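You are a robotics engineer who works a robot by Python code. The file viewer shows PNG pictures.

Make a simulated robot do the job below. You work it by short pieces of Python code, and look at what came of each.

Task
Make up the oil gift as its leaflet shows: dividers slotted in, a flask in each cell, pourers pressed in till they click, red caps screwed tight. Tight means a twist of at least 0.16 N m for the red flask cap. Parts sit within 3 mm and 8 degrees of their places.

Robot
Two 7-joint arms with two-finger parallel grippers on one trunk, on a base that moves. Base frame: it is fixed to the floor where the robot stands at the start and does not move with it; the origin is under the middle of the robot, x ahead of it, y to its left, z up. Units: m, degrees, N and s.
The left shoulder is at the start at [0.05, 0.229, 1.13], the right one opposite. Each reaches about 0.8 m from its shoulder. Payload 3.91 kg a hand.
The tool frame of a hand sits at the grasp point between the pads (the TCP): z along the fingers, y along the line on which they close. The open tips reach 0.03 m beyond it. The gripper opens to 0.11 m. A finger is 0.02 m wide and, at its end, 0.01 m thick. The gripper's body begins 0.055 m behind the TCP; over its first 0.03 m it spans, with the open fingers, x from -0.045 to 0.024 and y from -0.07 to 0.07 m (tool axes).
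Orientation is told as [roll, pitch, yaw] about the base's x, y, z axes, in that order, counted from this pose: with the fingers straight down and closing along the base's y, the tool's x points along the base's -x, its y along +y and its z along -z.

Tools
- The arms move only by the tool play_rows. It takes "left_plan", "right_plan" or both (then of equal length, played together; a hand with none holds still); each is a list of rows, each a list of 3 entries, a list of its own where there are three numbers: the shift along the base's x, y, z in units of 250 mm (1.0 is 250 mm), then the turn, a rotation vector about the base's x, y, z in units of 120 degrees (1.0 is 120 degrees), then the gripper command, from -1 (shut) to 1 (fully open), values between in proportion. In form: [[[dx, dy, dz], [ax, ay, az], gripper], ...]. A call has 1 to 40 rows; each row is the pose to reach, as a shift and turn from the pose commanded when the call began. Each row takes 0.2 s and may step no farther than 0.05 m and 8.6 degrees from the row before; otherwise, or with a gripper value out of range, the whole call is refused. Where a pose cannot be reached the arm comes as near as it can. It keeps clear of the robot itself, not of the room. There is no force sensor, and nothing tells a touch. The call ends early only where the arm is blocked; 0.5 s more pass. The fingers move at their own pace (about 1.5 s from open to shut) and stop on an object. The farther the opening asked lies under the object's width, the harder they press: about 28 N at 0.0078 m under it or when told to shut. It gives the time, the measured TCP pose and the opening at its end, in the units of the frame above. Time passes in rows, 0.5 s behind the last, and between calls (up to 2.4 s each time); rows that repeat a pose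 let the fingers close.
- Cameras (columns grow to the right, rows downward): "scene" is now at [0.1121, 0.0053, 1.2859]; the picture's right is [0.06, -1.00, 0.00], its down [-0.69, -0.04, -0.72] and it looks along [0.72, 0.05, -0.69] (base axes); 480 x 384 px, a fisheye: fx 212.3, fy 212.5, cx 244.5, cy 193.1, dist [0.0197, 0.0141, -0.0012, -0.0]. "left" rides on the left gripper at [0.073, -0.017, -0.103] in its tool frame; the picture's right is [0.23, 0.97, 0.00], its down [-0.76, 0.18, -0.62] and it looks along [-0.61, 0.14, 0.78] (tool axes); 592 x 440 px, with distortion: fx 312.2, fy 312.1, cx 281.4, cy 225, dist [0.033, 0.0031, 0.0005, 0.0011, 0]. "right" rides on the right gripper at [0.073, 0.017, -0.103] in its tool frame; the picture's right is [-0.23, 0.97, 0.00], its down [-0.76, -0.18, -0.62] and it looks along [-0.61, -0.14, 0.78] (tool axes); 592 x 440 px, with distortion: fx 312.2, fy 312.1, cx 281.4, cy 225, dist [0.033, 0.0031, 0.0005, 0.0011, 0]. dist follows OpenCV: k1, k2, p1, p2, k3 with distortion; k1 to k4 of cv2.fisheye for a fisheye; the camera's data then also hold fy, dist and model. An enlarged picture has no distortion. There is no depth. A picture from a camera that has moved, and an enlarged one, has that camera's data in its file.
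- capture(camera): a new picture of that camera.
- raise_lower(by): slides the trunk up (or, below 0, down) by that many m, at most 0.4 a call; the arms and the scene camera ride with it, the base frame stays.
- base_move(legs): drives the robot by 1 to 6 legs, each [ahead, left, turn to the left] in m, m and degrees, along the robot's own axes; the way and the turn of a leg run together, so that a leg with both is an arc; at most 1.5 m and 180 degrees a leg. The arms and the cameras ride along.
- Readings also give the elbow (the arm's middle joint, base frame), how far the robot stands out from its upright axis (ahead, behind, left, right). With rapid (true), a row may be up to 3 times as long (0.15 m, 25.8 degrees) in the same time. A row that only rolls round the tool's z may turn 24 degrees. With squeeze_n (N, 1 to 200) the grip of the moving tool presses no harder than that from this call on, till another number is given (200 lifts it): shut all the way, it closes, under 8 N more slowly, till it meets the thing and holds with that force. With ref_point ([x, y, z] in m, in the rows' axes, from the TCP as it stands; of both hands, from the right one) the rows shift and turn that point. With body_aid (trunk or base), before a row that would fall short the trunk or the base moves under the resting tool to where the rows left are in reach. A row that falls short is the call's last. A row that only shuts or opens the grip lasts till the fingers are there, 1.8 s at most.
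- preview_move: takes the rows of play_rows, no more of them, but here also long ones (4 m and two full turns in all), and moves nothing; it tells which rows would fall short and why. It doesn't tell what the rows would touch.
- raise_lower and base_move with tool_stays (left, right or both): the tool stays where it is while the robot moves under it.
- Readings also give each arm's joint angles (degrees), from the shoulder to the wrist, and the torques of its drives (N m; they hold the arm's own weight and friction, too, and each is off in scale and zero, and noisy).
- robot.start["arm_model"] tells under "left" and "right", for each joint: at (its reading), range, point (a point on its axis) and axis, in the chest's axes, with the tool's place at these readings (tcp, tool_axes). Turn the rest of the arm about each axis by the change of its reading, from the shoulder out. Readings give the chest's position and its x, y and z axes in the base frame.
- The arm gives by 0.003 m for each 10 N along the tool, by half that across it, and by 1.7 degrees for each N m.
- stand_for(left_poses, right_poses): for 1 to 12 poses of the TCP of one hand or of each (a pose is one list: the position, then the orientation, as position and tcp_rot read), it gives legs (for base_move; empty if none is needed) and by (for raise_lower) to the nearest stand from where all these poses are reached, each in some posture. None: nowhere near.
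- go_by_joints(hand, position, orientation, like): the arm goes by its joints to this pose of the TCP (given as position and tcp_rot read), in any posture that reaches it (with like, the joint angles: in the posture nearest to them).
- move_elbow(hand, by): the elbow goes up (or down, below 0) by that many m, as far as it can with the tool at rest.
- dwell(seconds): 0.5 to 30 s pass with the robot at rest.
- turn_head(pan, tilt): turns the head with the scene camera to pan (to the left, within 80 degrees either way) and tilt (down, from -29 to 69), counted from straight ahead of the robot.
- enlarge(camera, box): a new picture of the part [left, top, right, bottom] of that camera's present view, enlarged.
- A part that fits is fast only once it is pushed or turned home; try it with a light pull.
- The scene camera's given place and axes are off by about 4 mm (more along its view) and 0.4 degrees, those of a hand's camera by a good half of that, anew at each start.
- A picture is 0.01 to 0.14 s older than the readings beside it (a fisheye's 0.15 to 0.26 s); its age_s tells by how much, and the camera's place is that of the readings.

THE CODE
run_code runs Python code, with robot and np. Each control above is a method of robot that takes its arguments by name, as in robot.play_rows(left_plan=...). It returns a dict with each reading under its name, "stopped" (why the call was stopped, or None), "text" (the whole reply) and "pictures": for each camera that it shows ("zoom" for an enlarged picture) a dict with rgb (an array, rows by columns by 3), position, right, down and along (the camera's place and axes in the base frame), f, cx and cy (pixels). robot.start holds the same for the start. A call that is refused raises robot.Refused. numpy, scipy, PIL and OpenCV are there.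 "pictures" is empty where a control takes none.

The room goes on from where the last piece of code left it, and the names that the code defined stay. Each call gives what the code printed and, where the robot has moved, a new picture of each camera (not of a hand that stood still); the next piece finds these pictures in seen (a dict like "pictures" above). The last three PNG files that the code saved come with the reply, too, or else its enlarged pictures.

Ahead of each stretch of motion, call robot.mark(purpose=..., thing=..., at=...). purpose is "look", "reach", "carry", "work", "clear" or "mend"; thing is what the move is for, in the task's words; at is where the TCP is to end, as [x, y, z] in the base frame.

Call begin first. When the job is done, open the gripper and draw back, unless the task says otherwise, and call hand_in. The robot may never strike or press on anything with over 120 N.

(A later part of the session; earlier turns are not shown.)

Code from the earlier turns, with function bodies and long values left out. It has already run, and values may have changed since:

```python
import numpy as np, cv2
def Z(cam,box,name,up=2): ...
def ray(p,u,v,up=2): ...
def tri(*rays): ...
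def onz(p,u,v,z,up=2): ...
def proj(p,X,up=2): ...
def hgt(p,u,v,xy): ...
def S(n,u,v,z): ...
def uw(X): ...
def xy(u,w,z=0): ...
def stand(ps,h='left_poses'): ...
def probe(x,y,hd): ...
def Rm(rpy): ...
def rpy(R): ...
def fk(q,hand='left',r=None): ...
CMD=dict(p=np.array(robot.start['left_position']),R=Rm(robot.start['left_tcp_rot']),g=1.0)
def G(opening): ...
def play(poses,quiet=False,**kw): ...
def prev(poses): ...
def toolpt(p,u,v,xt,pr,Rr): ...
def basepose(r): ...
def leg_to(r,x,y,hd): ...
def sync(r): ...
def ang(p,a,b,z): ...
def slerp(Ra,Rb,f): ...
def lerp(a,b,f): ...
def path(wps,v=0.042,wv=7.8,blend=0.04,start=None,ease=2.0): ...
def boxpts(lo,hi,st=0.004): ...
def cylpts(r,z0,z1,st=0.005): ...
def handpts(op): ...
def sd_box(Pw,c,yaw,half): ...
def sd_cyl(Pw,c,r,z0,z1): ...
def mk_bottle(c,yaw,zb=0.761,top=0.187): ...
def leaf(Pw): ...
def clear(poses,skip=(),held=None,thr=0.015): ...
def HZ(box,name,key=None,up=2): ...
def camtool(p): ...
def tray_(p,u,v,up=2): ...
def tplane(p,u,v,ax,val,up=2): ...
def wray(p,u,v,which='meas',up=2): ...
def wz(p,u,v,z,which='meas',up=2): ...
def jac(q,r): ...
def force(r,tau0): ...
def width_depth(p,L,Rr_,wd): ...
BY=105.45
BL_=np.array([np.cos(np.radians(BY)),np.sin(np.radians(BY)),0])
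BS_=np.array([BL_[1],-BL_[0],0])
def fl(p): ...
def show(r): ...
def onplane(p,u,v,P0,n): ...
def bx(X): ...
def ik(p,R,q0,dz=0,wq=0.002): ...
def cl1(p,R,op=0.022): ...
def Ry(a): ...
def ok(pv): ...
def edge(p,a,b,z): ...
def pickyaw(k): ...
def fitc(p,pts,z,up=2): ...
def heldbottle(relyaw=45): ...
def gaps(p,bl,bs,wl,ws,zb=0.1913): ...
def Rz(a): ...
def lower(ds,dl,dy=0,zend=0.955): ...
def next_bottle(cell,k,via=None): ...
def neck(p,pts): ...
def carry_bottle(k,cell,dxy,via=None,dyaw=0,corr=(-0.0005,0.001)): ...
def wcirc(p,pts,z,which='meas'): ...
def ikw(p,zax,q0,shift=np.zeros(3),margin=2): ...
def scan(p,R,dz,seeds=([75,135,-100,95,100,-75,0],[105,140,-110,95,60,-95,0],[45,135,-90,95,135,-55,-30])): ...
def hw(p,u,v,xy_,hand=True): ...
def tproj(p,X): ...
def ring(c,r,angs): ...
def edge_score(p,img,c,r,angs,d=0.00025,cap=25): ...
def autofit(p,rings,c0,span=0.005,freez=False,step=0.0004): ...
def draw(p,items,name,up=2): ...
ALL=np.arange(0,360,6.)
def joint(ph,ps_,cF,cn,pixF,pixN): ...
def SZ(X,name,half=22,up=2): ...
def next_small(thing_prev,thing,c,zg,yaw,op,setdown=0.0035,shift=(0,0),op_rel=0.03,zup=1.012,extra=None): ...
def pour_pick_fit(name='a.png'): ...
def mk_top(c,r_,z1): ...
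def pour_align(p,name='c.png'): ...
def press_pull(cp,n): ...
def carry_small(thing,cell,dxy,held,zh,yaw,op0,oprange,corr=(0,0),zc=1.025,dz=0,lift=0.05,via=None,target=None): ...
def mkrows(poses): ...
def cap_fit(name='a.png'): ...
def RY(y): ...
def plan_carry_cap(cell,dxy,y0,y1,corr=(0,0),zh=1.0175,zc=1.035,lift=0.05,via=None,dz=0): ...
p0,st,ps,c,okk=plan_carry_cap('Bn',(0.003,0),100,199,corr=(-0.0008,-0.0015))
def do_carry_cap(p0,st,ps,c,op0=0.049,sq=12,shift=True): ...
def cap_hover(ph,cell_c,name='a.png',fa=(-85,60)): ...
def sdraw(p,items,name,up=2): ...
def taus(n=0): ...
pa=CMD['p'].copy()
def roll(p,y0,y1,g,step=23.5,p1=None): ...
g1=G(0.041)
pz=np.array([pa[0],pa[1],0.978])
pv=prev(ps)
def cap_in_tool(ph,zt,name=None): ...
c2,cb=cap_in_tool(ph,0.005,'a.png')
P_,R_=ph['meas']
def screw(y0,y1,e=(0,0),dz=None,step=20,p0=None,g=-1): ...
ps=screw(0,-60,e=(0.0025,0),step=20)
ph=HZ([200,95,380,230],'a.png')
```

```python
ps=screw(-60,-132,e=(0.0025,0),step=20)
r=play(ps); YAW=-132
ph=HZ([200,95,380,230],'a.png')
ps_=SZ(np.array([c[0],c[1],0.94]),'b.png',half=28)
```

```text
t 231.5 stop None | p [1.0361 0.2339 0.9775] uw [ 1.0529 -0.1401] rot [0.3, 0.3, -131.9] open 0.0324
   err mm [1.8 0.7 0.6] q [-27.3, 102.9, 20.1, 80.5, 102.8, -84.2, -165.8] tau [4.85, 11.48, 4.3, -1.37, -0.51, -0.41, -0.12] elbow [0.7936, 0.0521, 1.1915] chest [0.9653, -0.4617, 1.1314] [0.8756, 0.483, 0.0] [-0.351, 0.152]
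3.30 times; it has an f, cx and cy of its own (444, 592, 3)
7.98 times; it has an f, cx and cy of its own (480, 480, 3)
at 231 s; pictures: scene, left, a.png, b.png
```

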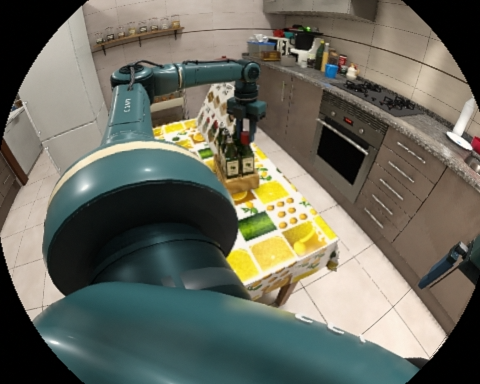

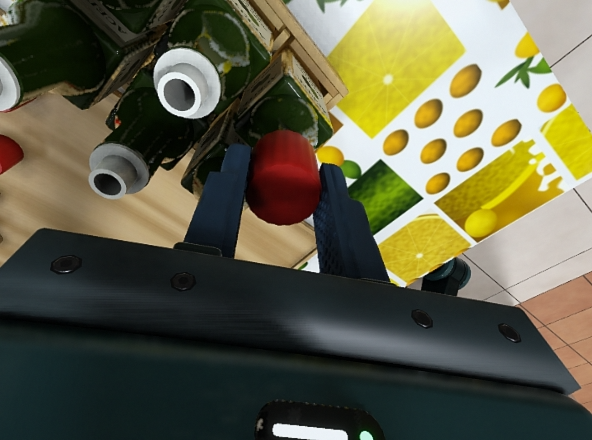

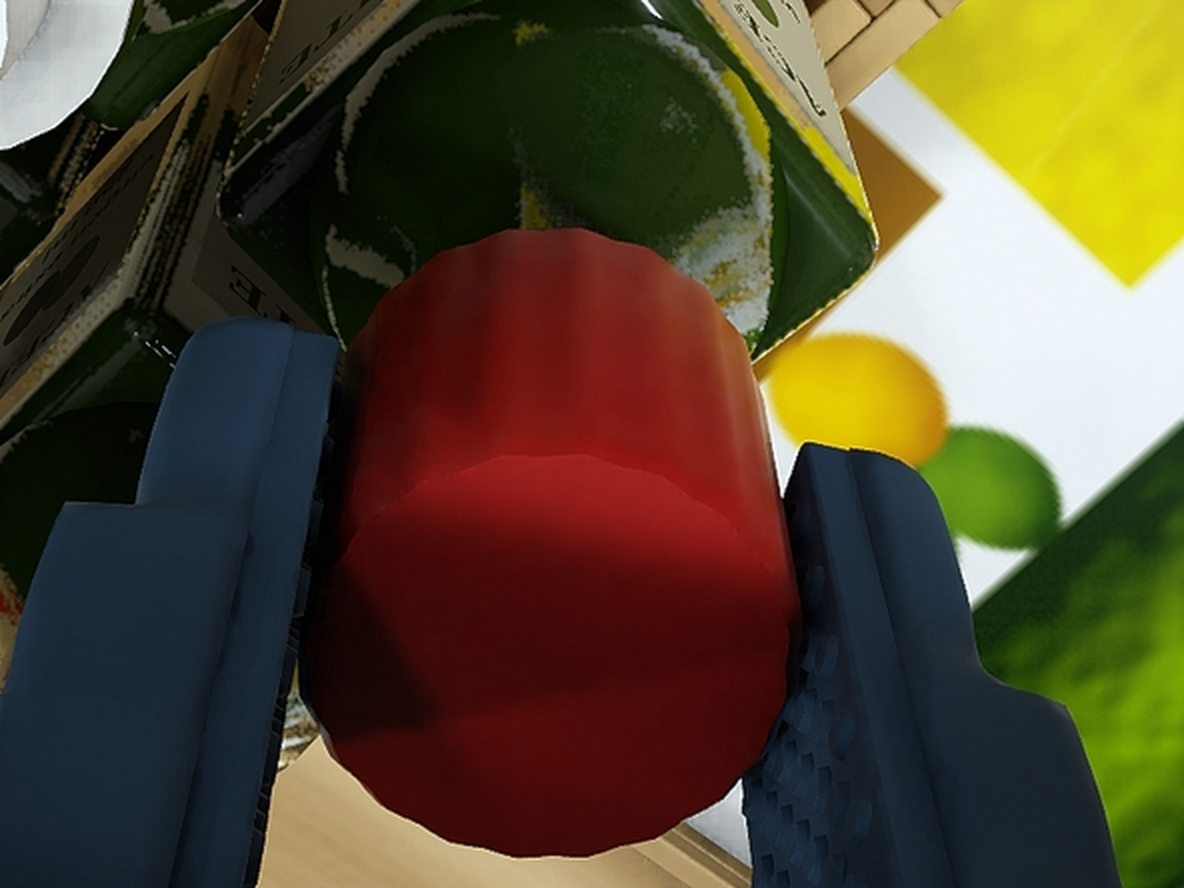

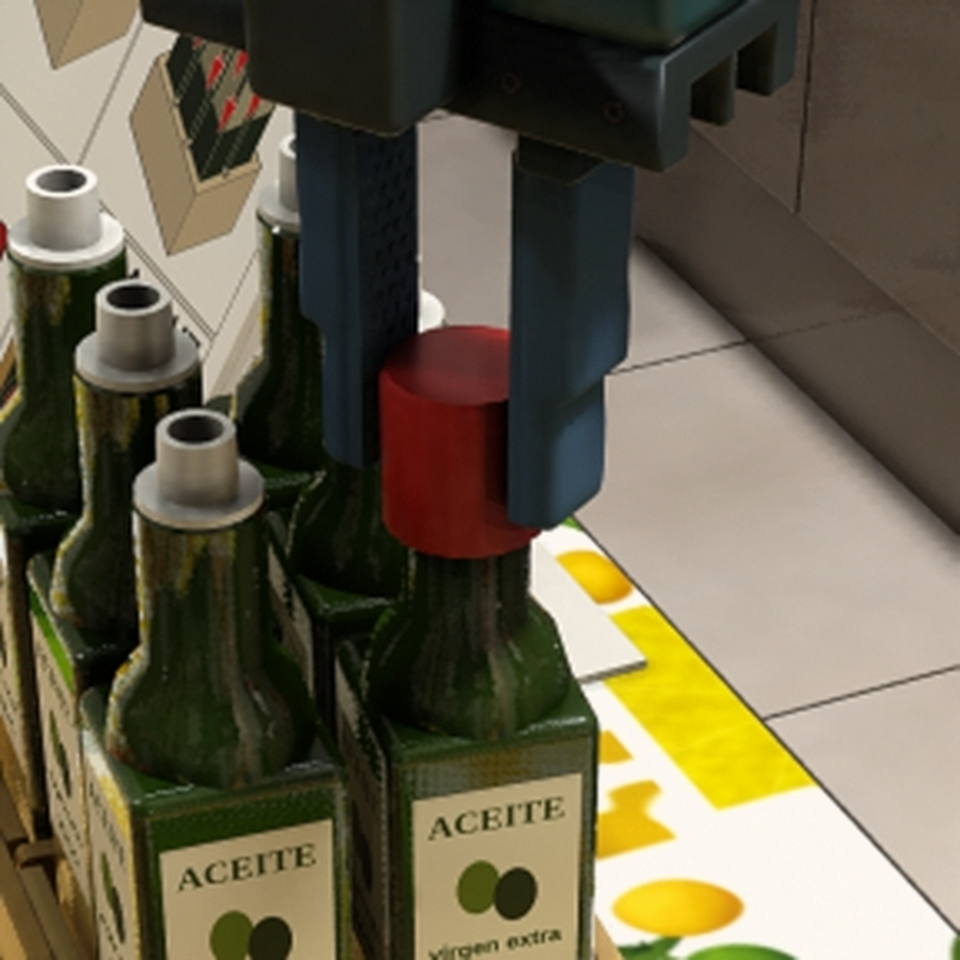

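```python
c2,cb=cap_in_tool(ph,0.004)
P_,R_=ph['meas']; axm=P_+R_@np.array([cb[0]-0.0005,cb[1]+0.0005,0]); print('axis meas',axm,bx(axm),'cmd',CMD['p'])
tgt=axm+0.0006*BS_-np.array([0.0010,0.0010,0]); tgt[2]=0.9775
print(tgt,bx(tgt))
def unwind(y0,y1,tgt,op=0.041):
    p0=CMD['p'].copy(); g1=G(op)
    rr=roll(p0,y0,y1,g1); n=len(rr)
    return [(p0,RY(y0),g1)]+[(p0+(tgt-p0)*(i+1)/n,R,g) for i,(p,R,g) in enumerate(rr)]+[(np.array(tgt),RY(y1),-1)]
ps=unwind(-132,105,tgt)
clear(ps,skip=('topBn','inBn'),thr=0.008)
robot.mark(purpose='work',thing='red cap',at=fl(tgt))
r=play(ps); YAW=105
ph=HZ([200,95,380,230],'a.png')
c2,cb=cap_in_tool(ph,0.004)
if 0.029<r['left_opening']<0.034:
    ecc=(cb[0]-0.0005,0)
    r=play(screw(105,45,e=ecc,step=20)); YAW=45
ph=HZ([200,95,380,230],'a.png')
ps_=SZ(np.array([c[0],c[1],0.94]),'b.png',half=28)
```

```text
top [ 0.0034 -0.0008  0.004 ] 17.8 free [ 0.0037 -0.0008  0.0036] 17.9 bottom [ 0.0035 -0.0006  0.0351] 22.8
axis meas [1.038  0.2362 0.9775] [ 0.0265 -0.0505  0.9775] cmd [1.0343 0.2332 0.9769]
[1.0376 0.2354 0.9775] [ 0.0259 -0.0512  0.9775]
rows 14 clearance {('fing', 'inFn'): (0.0049, 4), ('fing', 'topFn'): (0.0079, 3)}
t 235.4 stop None | p [1.0386 0.2358 0.9769] uw [ 1.0559 -0.1392] rot [0.2, -0.1, 105.4] open 0.032
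   err mm [ 1.   0.4 -0.6] q [-22.6, 115.4, 0.7, 79.5, 118.5, -73.0, 66.8] tau [6.82, 11.51, 4.18, -2.25, 0.02, -0.09, -0.07] elbow [0.8245, 0.0424, 1.2467] chest [0.9634, -0.4613, 1.1321] [0.8756, 0.483, 0.0] [-0.351, 0.152]
3.30 times; it has an f, cx and cy of its own (444, 592, 3)
top [ 0.0038 -0.0008  0.004 ] 17.9 free [ 0.0037 -0.0008  0.0042] 18.0 bottom [ 0.0035 -0.0008  0.0357] 24.4
t 236.6 stop None | p [1.041  0.236  0.9764] uw [ 1.0582 -0.1398] rot [0.3, 0.1, 45.1] open 0.0318
   err mm [ 0.5  1.4 -0.6] q [-24.2, 110.3, 8.8, 79.8, 111.4, -77.7, 9.6] tau [6.7, 12.36, 5.83, -1.75, 0.5, 0.29, -0.12] elbow [0.8133, 0.0481, 1.2237] chest [0.963, -0.4611, 1.1322] [0.8756, 0.4831, 0.0003] [-0.351, 0.152]
3.30 times; it has an f, cx and cy of its own (444, 592, 3)
7.98 times; it has an f, cx and cy of its own (480, 480, 3)
at 237 s; pictures: scene, left, a.png, b.png
```

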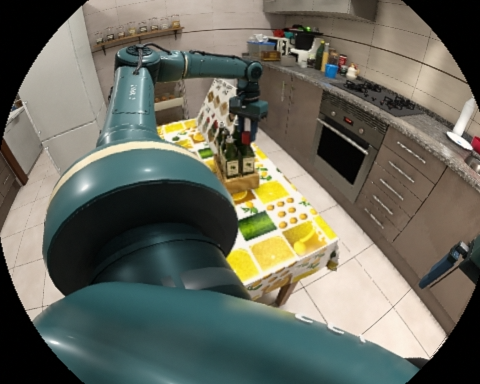

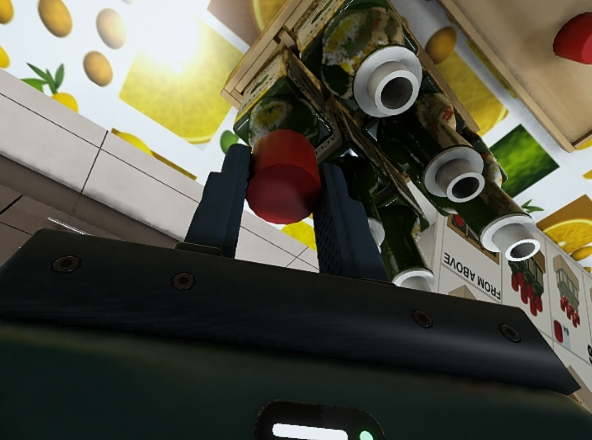

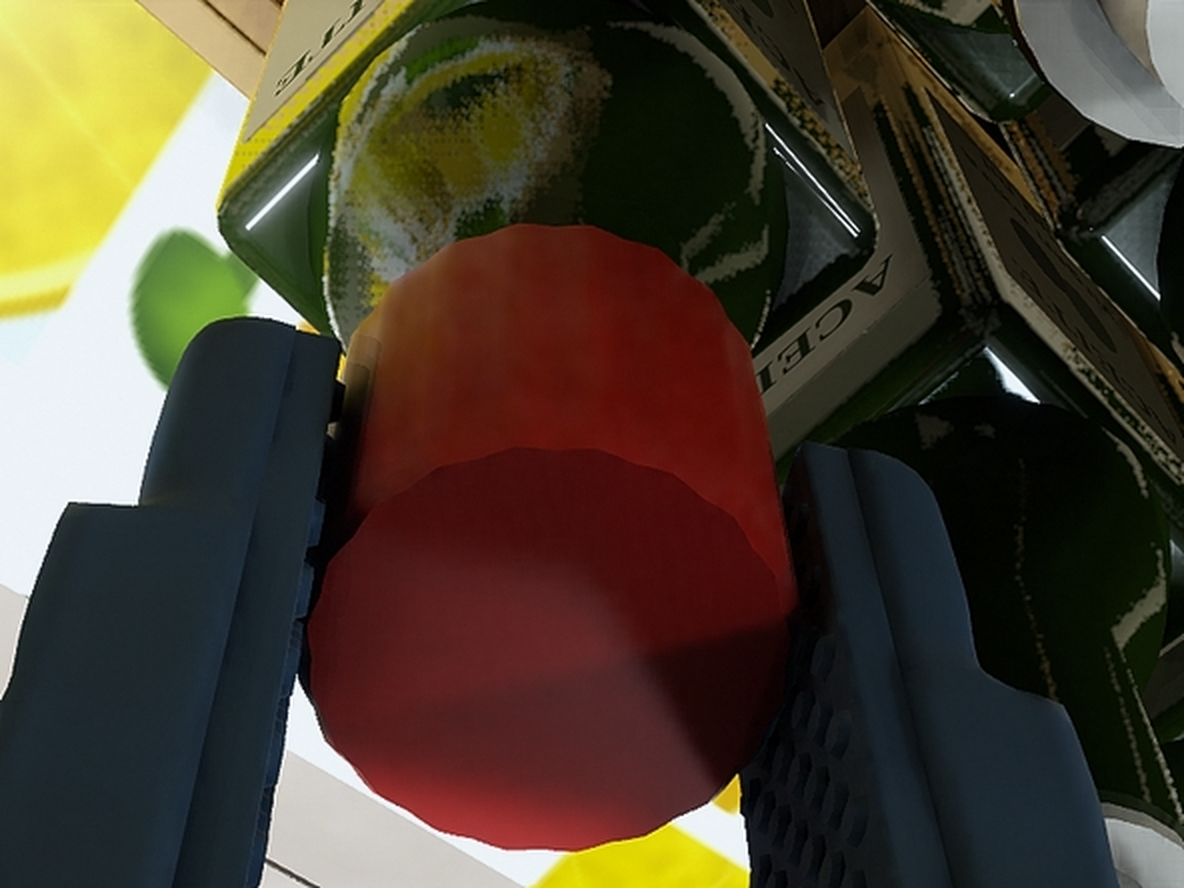

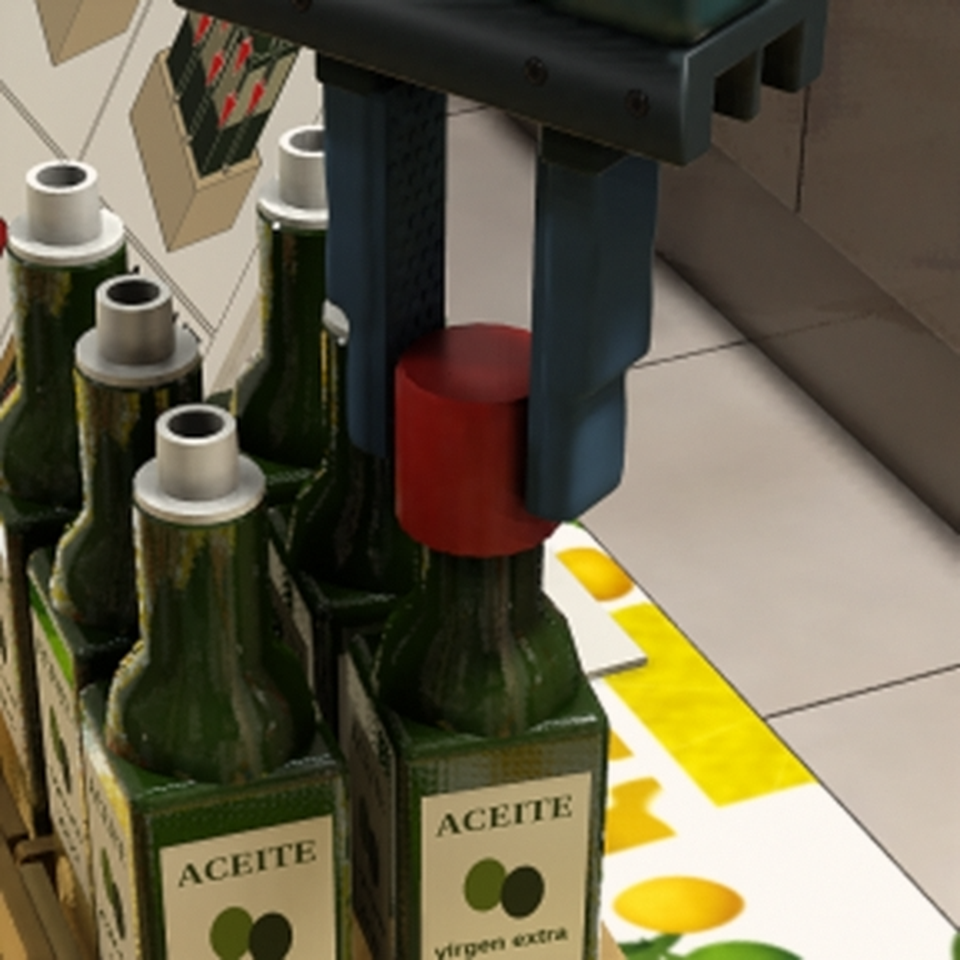

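```python
ps=screw(45,-40,e=(0.0018,0),step=20)
n=len(ps); ps=[(p-0.001*BS_*(i+1)/n,R,g) for i,(p,R,g) in enumerate(ps)]
r=play(ps); YAW=-40
ph=HZ([200,95,380,230],'a.png')
ps_=SZ(np.array([c[0],c[1],0.94]),'b.png',half=28)
```

```text
t 238.1 stop None | p [1.04   0.233  0.9754] uw [ 1.0562 -0.1423] rot [0.2, 0.0, -40.2] open 0.0317
   err mm [ 0.4  1.1 -0.9] q [-25.3, 105.8, 14.9, 80.8, 106.0, -81.4, -73.8] tau [6.75, 11.36, 5.01, -0.72, 0.12, -0.18, -0.04] elbow [0.8045, 0.0535, 1.2062] chest [0.9634, -0.4613, 1.1326] [0.8756, 0.483, 0.0] [-0.351, 0.152]
3.30 times; it has an f, cx and cy of its own (444, 592, 3)
7.98 times; it has an f, cx and cy of its own (480, 480, 3)
at 238 s; pictures: scene, left, a.png, b.png
```

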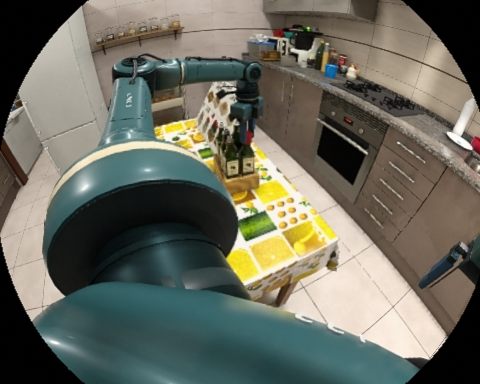

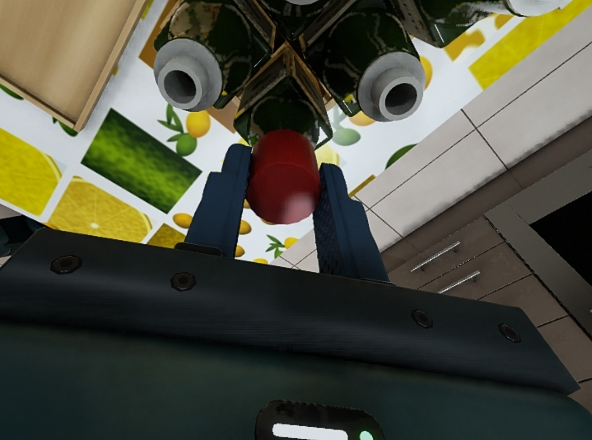

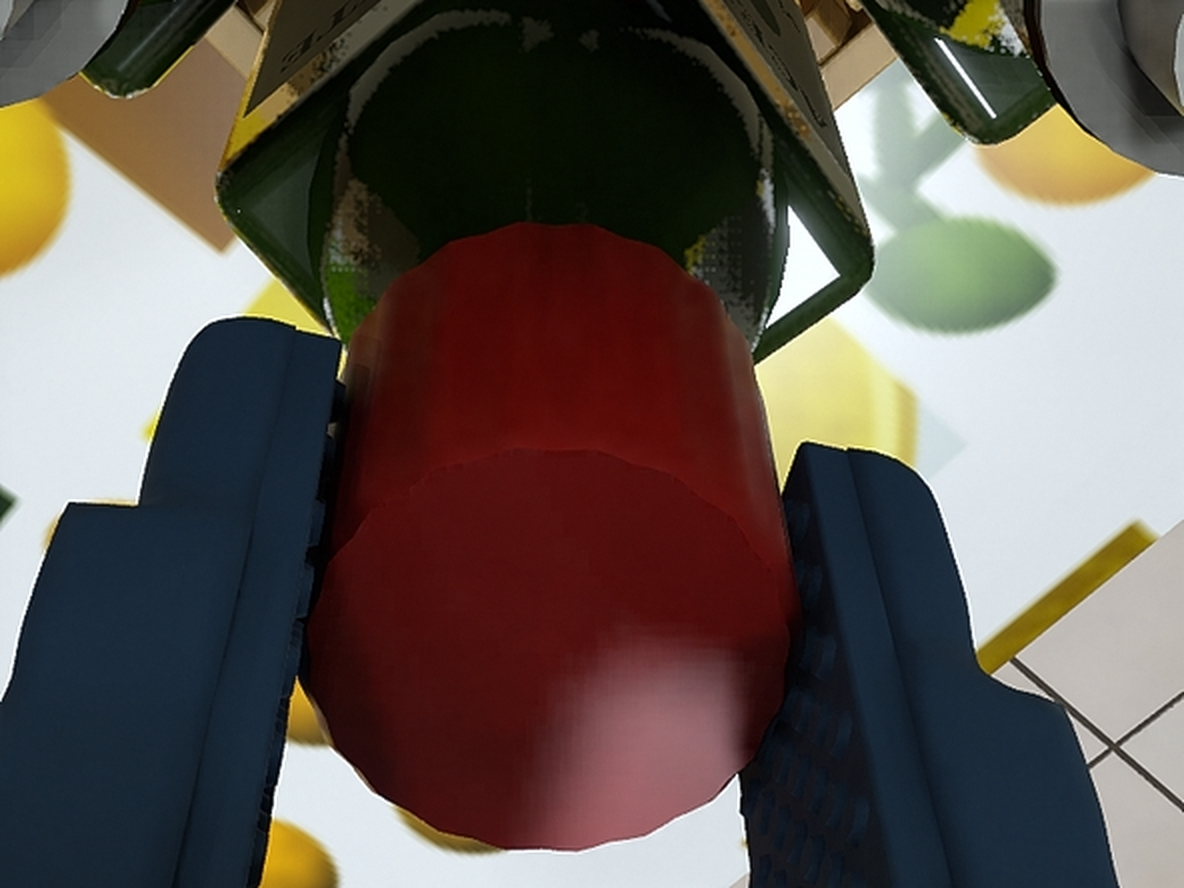

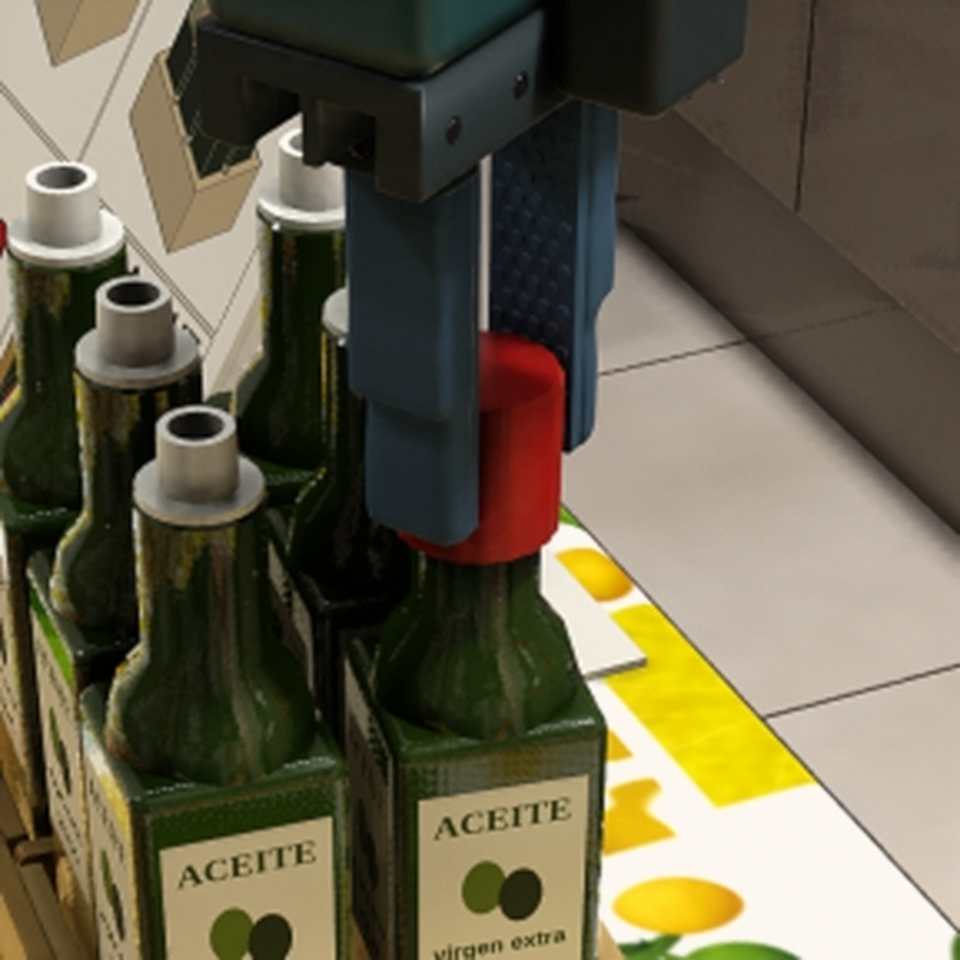

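```python
ps=screw(-40,-130,e=(0.0018,0),step=20)
r=play(ps); YAW=-130
ph=HZ([200,95,380,230],'a.png')
ps_=SZ(np.array([c[0],c[1],0.94]),'b.png',half=28)
```

```text
t 239.7 stop None | p [1.0372 0.2321 0.9753] uw [ 1.0533 -0.1422] rot [-0.3, 0.1, -129.9] open 0.0318
   err mm [ 0.1  0.4 -0.2] q [-27.3, 103.2, 19.9, 81.2, 102.6, -83.9, -162.8] tau [7.13, 11.52, 5.58, -0.21, 0.29, 0.2, -0.25] elbow [0.7999, 0.0527, 1.1879] chest [0.9632, -0.4611, 1.1326] [0.8756, 0.4831, 0.0001] [-0.351, 0.152]
3.30 times; it has an f, cx and cy of its own (444, 592, 3)
7.98 times; it has an f, cx and cy of its own (480, 480, 3)
at 240 s; pictures: scene, left, a.png, b.png
```

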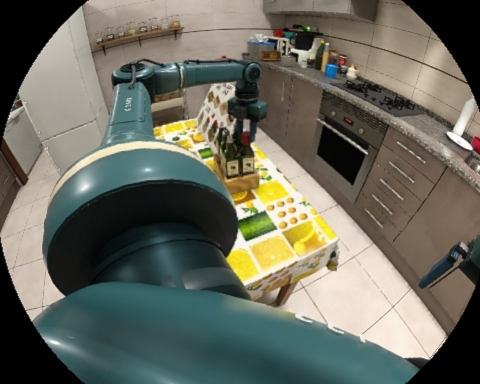

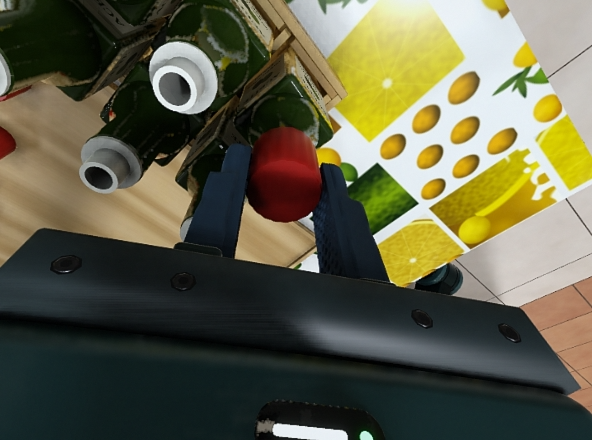

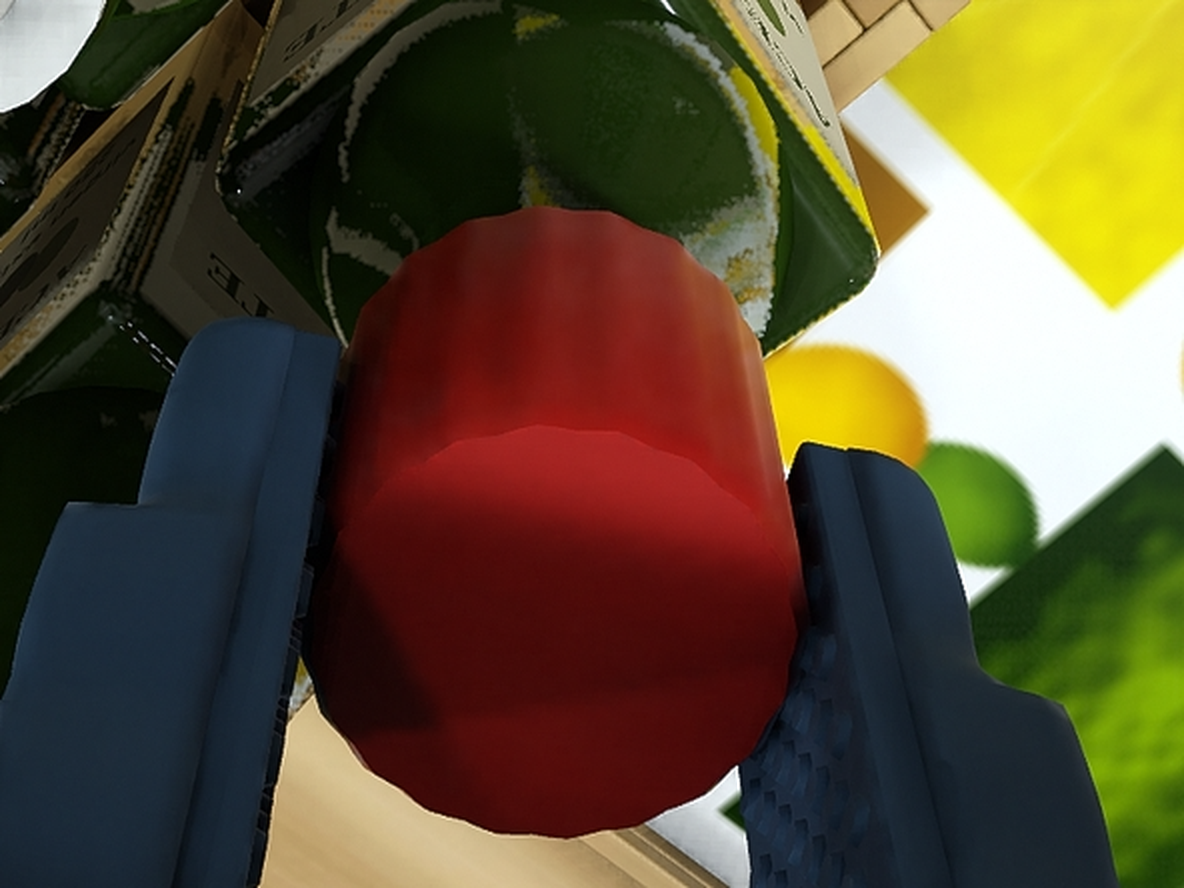

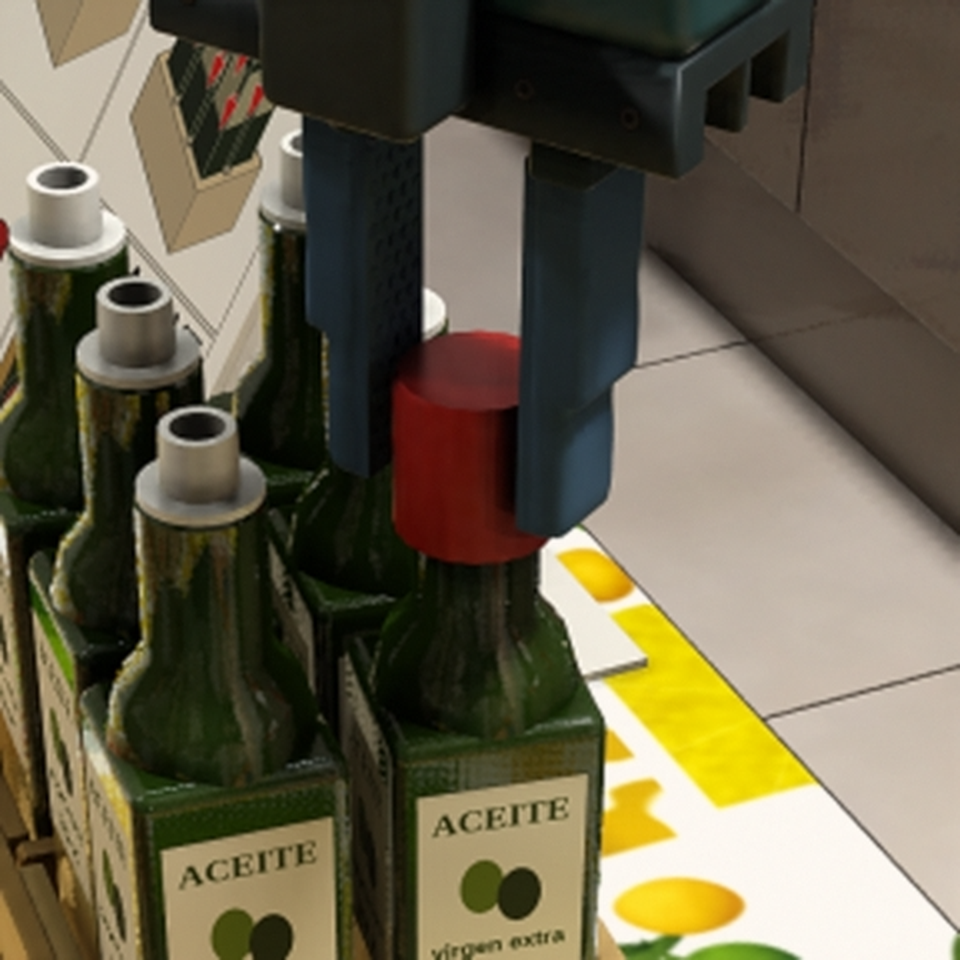

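```python
c2,cb=cap_in_tool(ph,0.004)
BIAS=np.array([0.0017,-0.0007])
e=cb[:2]-BIAS; print('ecc',e)
tgt=CMD['p']+CMD['R']@np.array([e[0],e[1],0]); tgt[2]=0.976; print(tgt,bx(tgt))
ps=unwind(-130,-75,tgt)
clear(ps,skip=('topBn','inBn'),thr=0.008)
robot.mark(purpose='work',thing='red cap',at=fl(tgt))
r=play(ps,squeeze_n=22); YAW=-75
ph=HZ([200,95,380,230],'c.png')
c2,cb=cap_in_tool(ph,0.004)
if 0.028<r['left_opening']<0.034:
    ecc=(cb[0]-BIAS[0],0)
    r=play(screw(-75,-95,e=ecc,step=7)); YAW=-95
ph=HZ([200,95,380,230],'a.png')
ps_=SZ(np.array([c[0],c[1],0.90]),'b.png',half=36)
```

```text
top [ 0.0052 -0.001   0.004 ] 19.0 free [ 0.0056 -0.0011  0.0032] 19.4 bottom [ 0.0051 -0.0007  0.0347] 23.1
ecc [ 0.0034 -0.    ]
[1.0393 0.2343 0.976 ] [ 0.0272 -0.0526  0.976 ]
rows 6 clearance {('fing', 'inFn'): (0.0079, 4)}
t 242.3 stop None | p [1.0393 0.2338 0.9744] uw [ 1.0559 -0.1413] rot [-0.3, 0.1, -74.7] open 0.0317
   err mm [ 0.  -0.5 -1.6] q [-27.4, 105.7, 17.2, 79.9, 105.6, -82.1, -108.8] tau [7.22, 11.46, 5.21, -0.91, 0.0, 0.02, -0.15] elbow [0.8028, 0.0518, 1.2027] chest [0.9633, -0.4612, 1.1326] [0.8756, 0.4831, 0.0001] [-0.351, 0.152]
3.30 times; it has an f, cx and cy of its own (444, 592, 3)
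top [ 0.0024 -0.0009  0.004 ] 18.0 free [ 0.0024 -0.0008  0.0041] 18.0 bottom [ 0.0022 -0.0007  0.0356] 21.7
t 243.5 stop None | p [1.0389 0.2334 0.9744] uw [ 1.0553 -0.1415] rot [-0.1, -0.2, -94.3] open 0.0316
   err mm [-0.2 -0.9 -1.4] q [-27.8, 105.0, 18.5, 79.9, 105.0, -82.8, -128.3] tau [7.37, 12.92, 6.69, -0.76, 0.1, 0.59, -0.36] elbow [0.8038, 0.0533, 1.1972] chest [0.9631, -0.461, 1.1326] [0.8756, 0.483, 0.0002] [-0.351, 0.152]
3.30 times; it has an f, cx and cy of its own (444, 592, 3)
6.30 times; it has an f, cx and cy of its own (480, 480, 3)
at 243 s; pictures: scene, left, c.png, a.png, b.png
```

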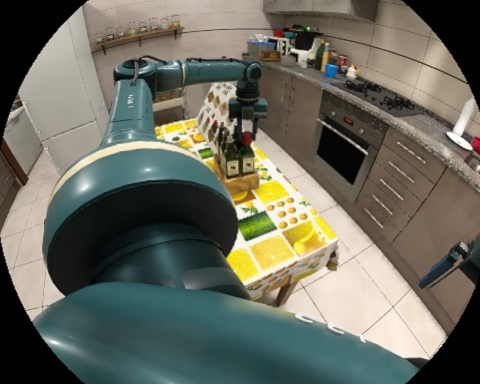

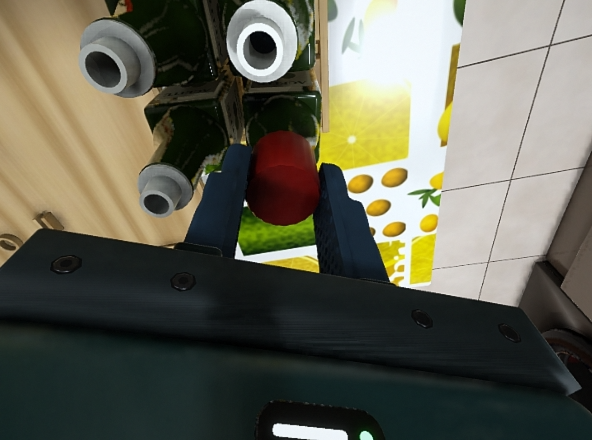

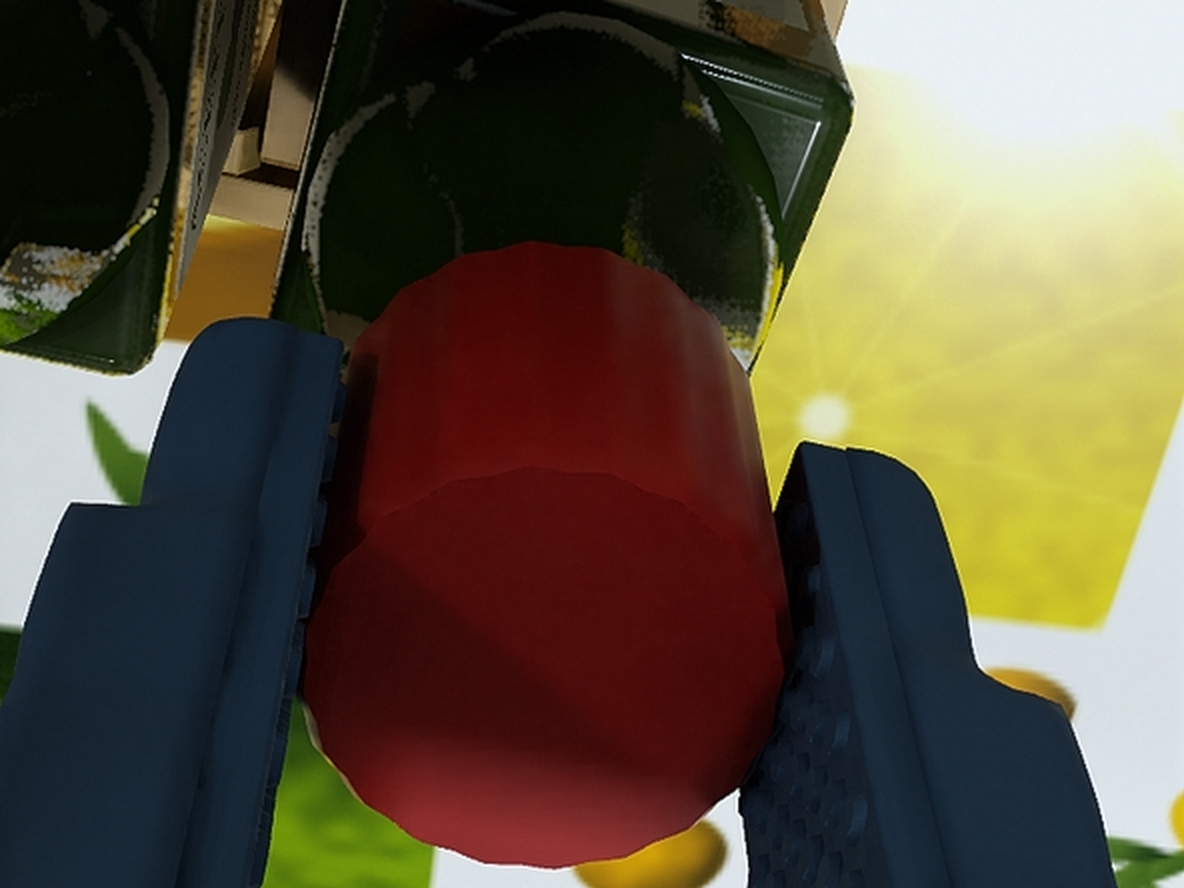

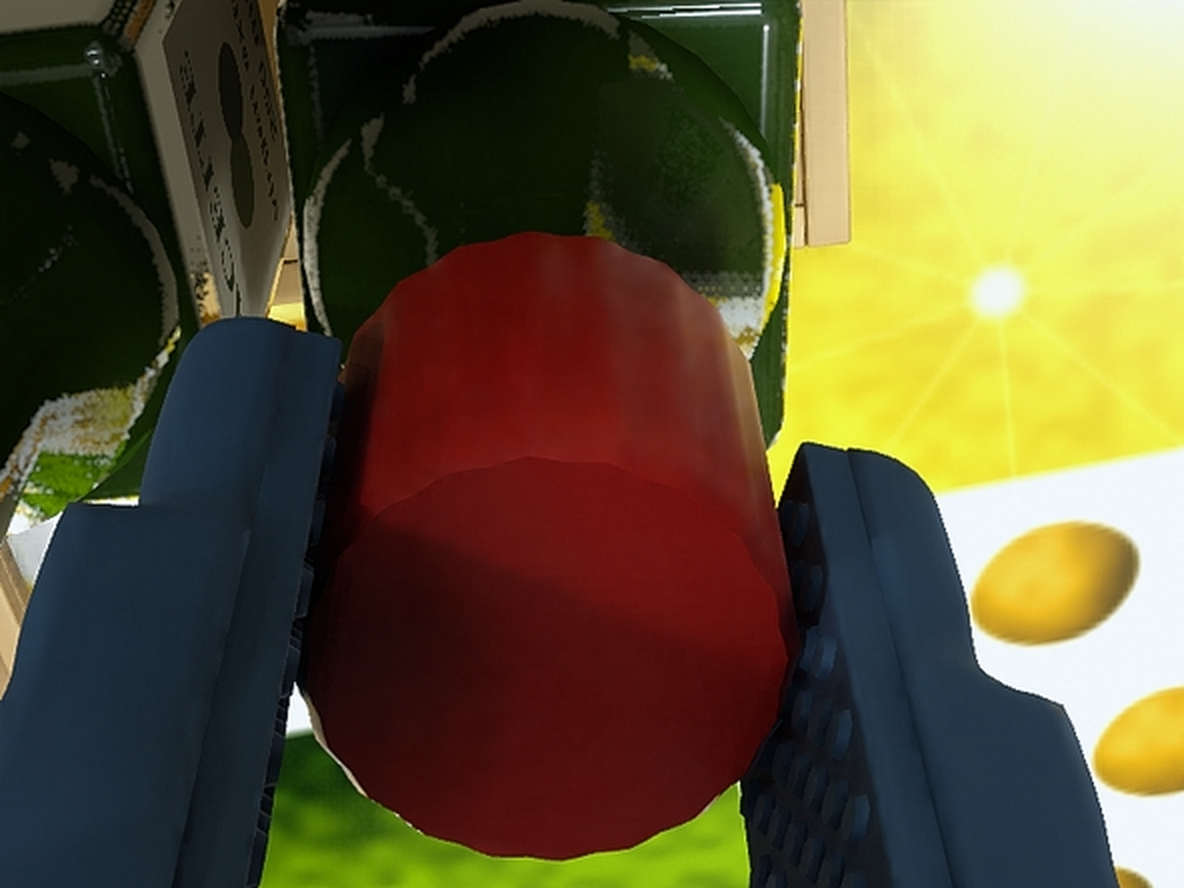

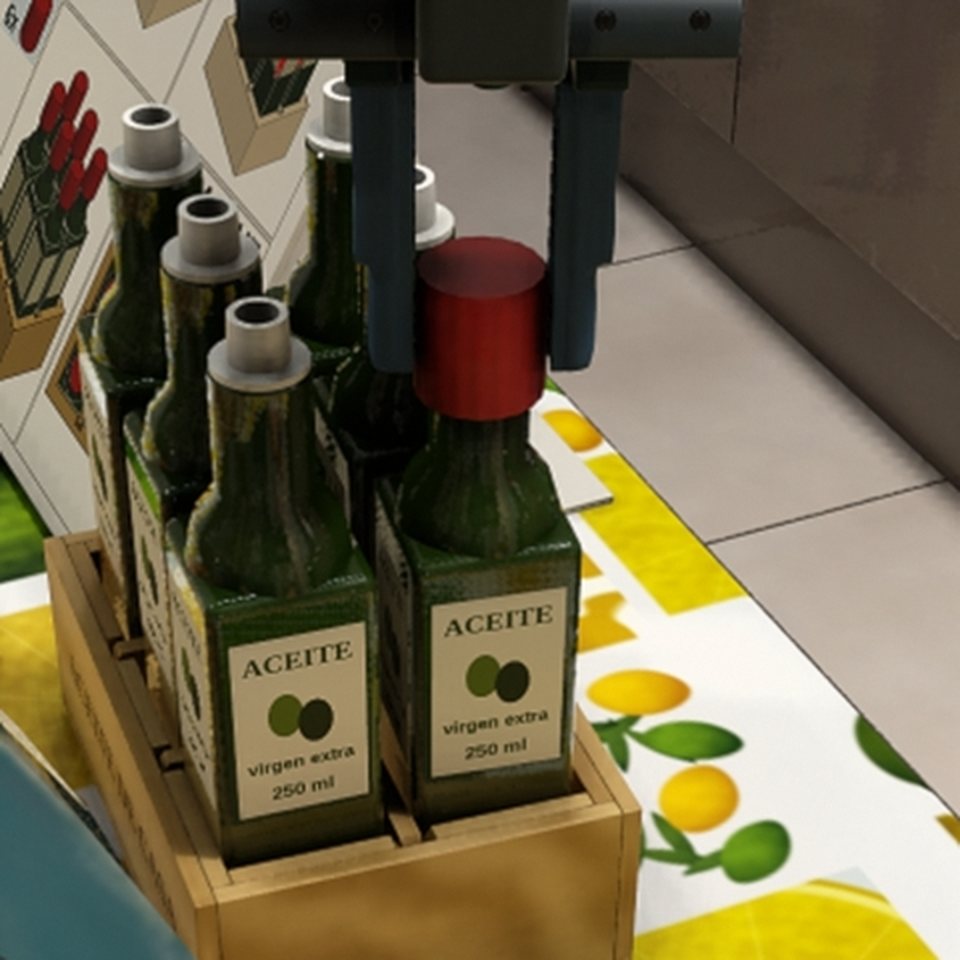

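```python
def edir(ph,a,b,up=2):
    A=tplane(ph,a[0],a[1],2,0.08,up);B=tplane(ph,b[0],b[1],2,0.08,up); d=ph['meas'][1]@(B-A)
    return round(float((np.degrees(np.arctan2(d[1],d[0]))-BY+45)%90-45),1)
print('flask right edge',edir(ph,(801,10),(786,400)),'left edge',edir(ph,(279,20),(304,320)),'hilite',edir(ph,(767,25),(764,150)),'box rim',edir(ph,(846,0),(850,243)))
pw=HZ([130,0,430,225],'a.png')
```

```text
flask right edge -4.3 left edge -6.1 hilite -4.0 box rim -0.2
1.99 times; it has an f, cx and cy of its own (444, 592, 3)
at 243 s; pictures: a.png
```

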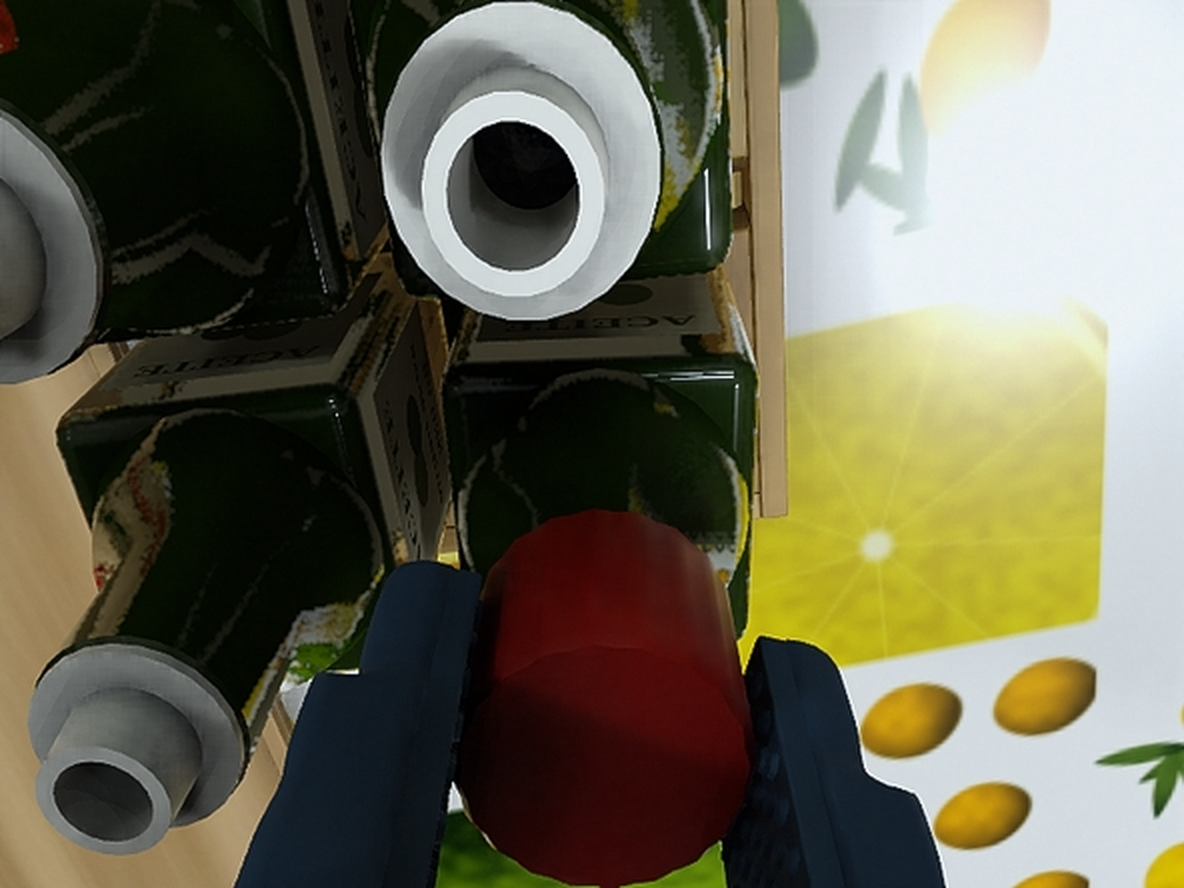

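```python
def square(y0,back,shift=(0,0),up=0.004,e=(0.001,0)):
    p0=CMD['p'].copy(); e=np.array([e[0],e[1],0]); ax=p0+RY(y0)@e; s=shift[0]*BS_+shift[1]*BL_
    f=lambda y,k,dz:(ax+k*s-RY(y)@e+[0,0,dz],RY(y),-1)
    return [f(y0+1.0,0.3,up*0.6),f(y0+back*0.6,0.7,up),f(y0+back,1,up),f(y0+back,1,up*0.4),f(y0+back,1,0)]
robot.mark(purpose='work',thing='red cap',at=fl(CMD['p']))
r=play(square(-95,5.8,shift=(-0.001,0.0007))); YAW=-89.2
pw=HZ([130,0,430,225],'a.png')
ps_=SZ(np.array([c[0],c[1],0.90]),'b.png',half=36)
```

```text
t 244.8 stop None | p [1.0385 0.2353 0.9759] uw [ 1.0556 -0.1396] rot [-0.3, 0.1, -89.5] open 0.0315
   err mm [0.5 0.6 0.1] q [-27.4, 104.9, 18.0, 80.2, 104.6, -82.7, -123.3] tau [7.46, 11.54, 5.42, -0.82, 0.07, 0.02, -0.04] elbow [0.8038, 0.0533, 1.1972] chest [0.9641, -0.46, 1.1315] [0.8756, 0.4831, 0.0] [-0.351, 0.152]
1.99 times; it has an f, cx and cy of its own (444, 592, 3)
6.30 times; it has an f, cx and cy of its own (480, 480, 3)
at 245 s; pictures: scene, left, a.png, b.png
```

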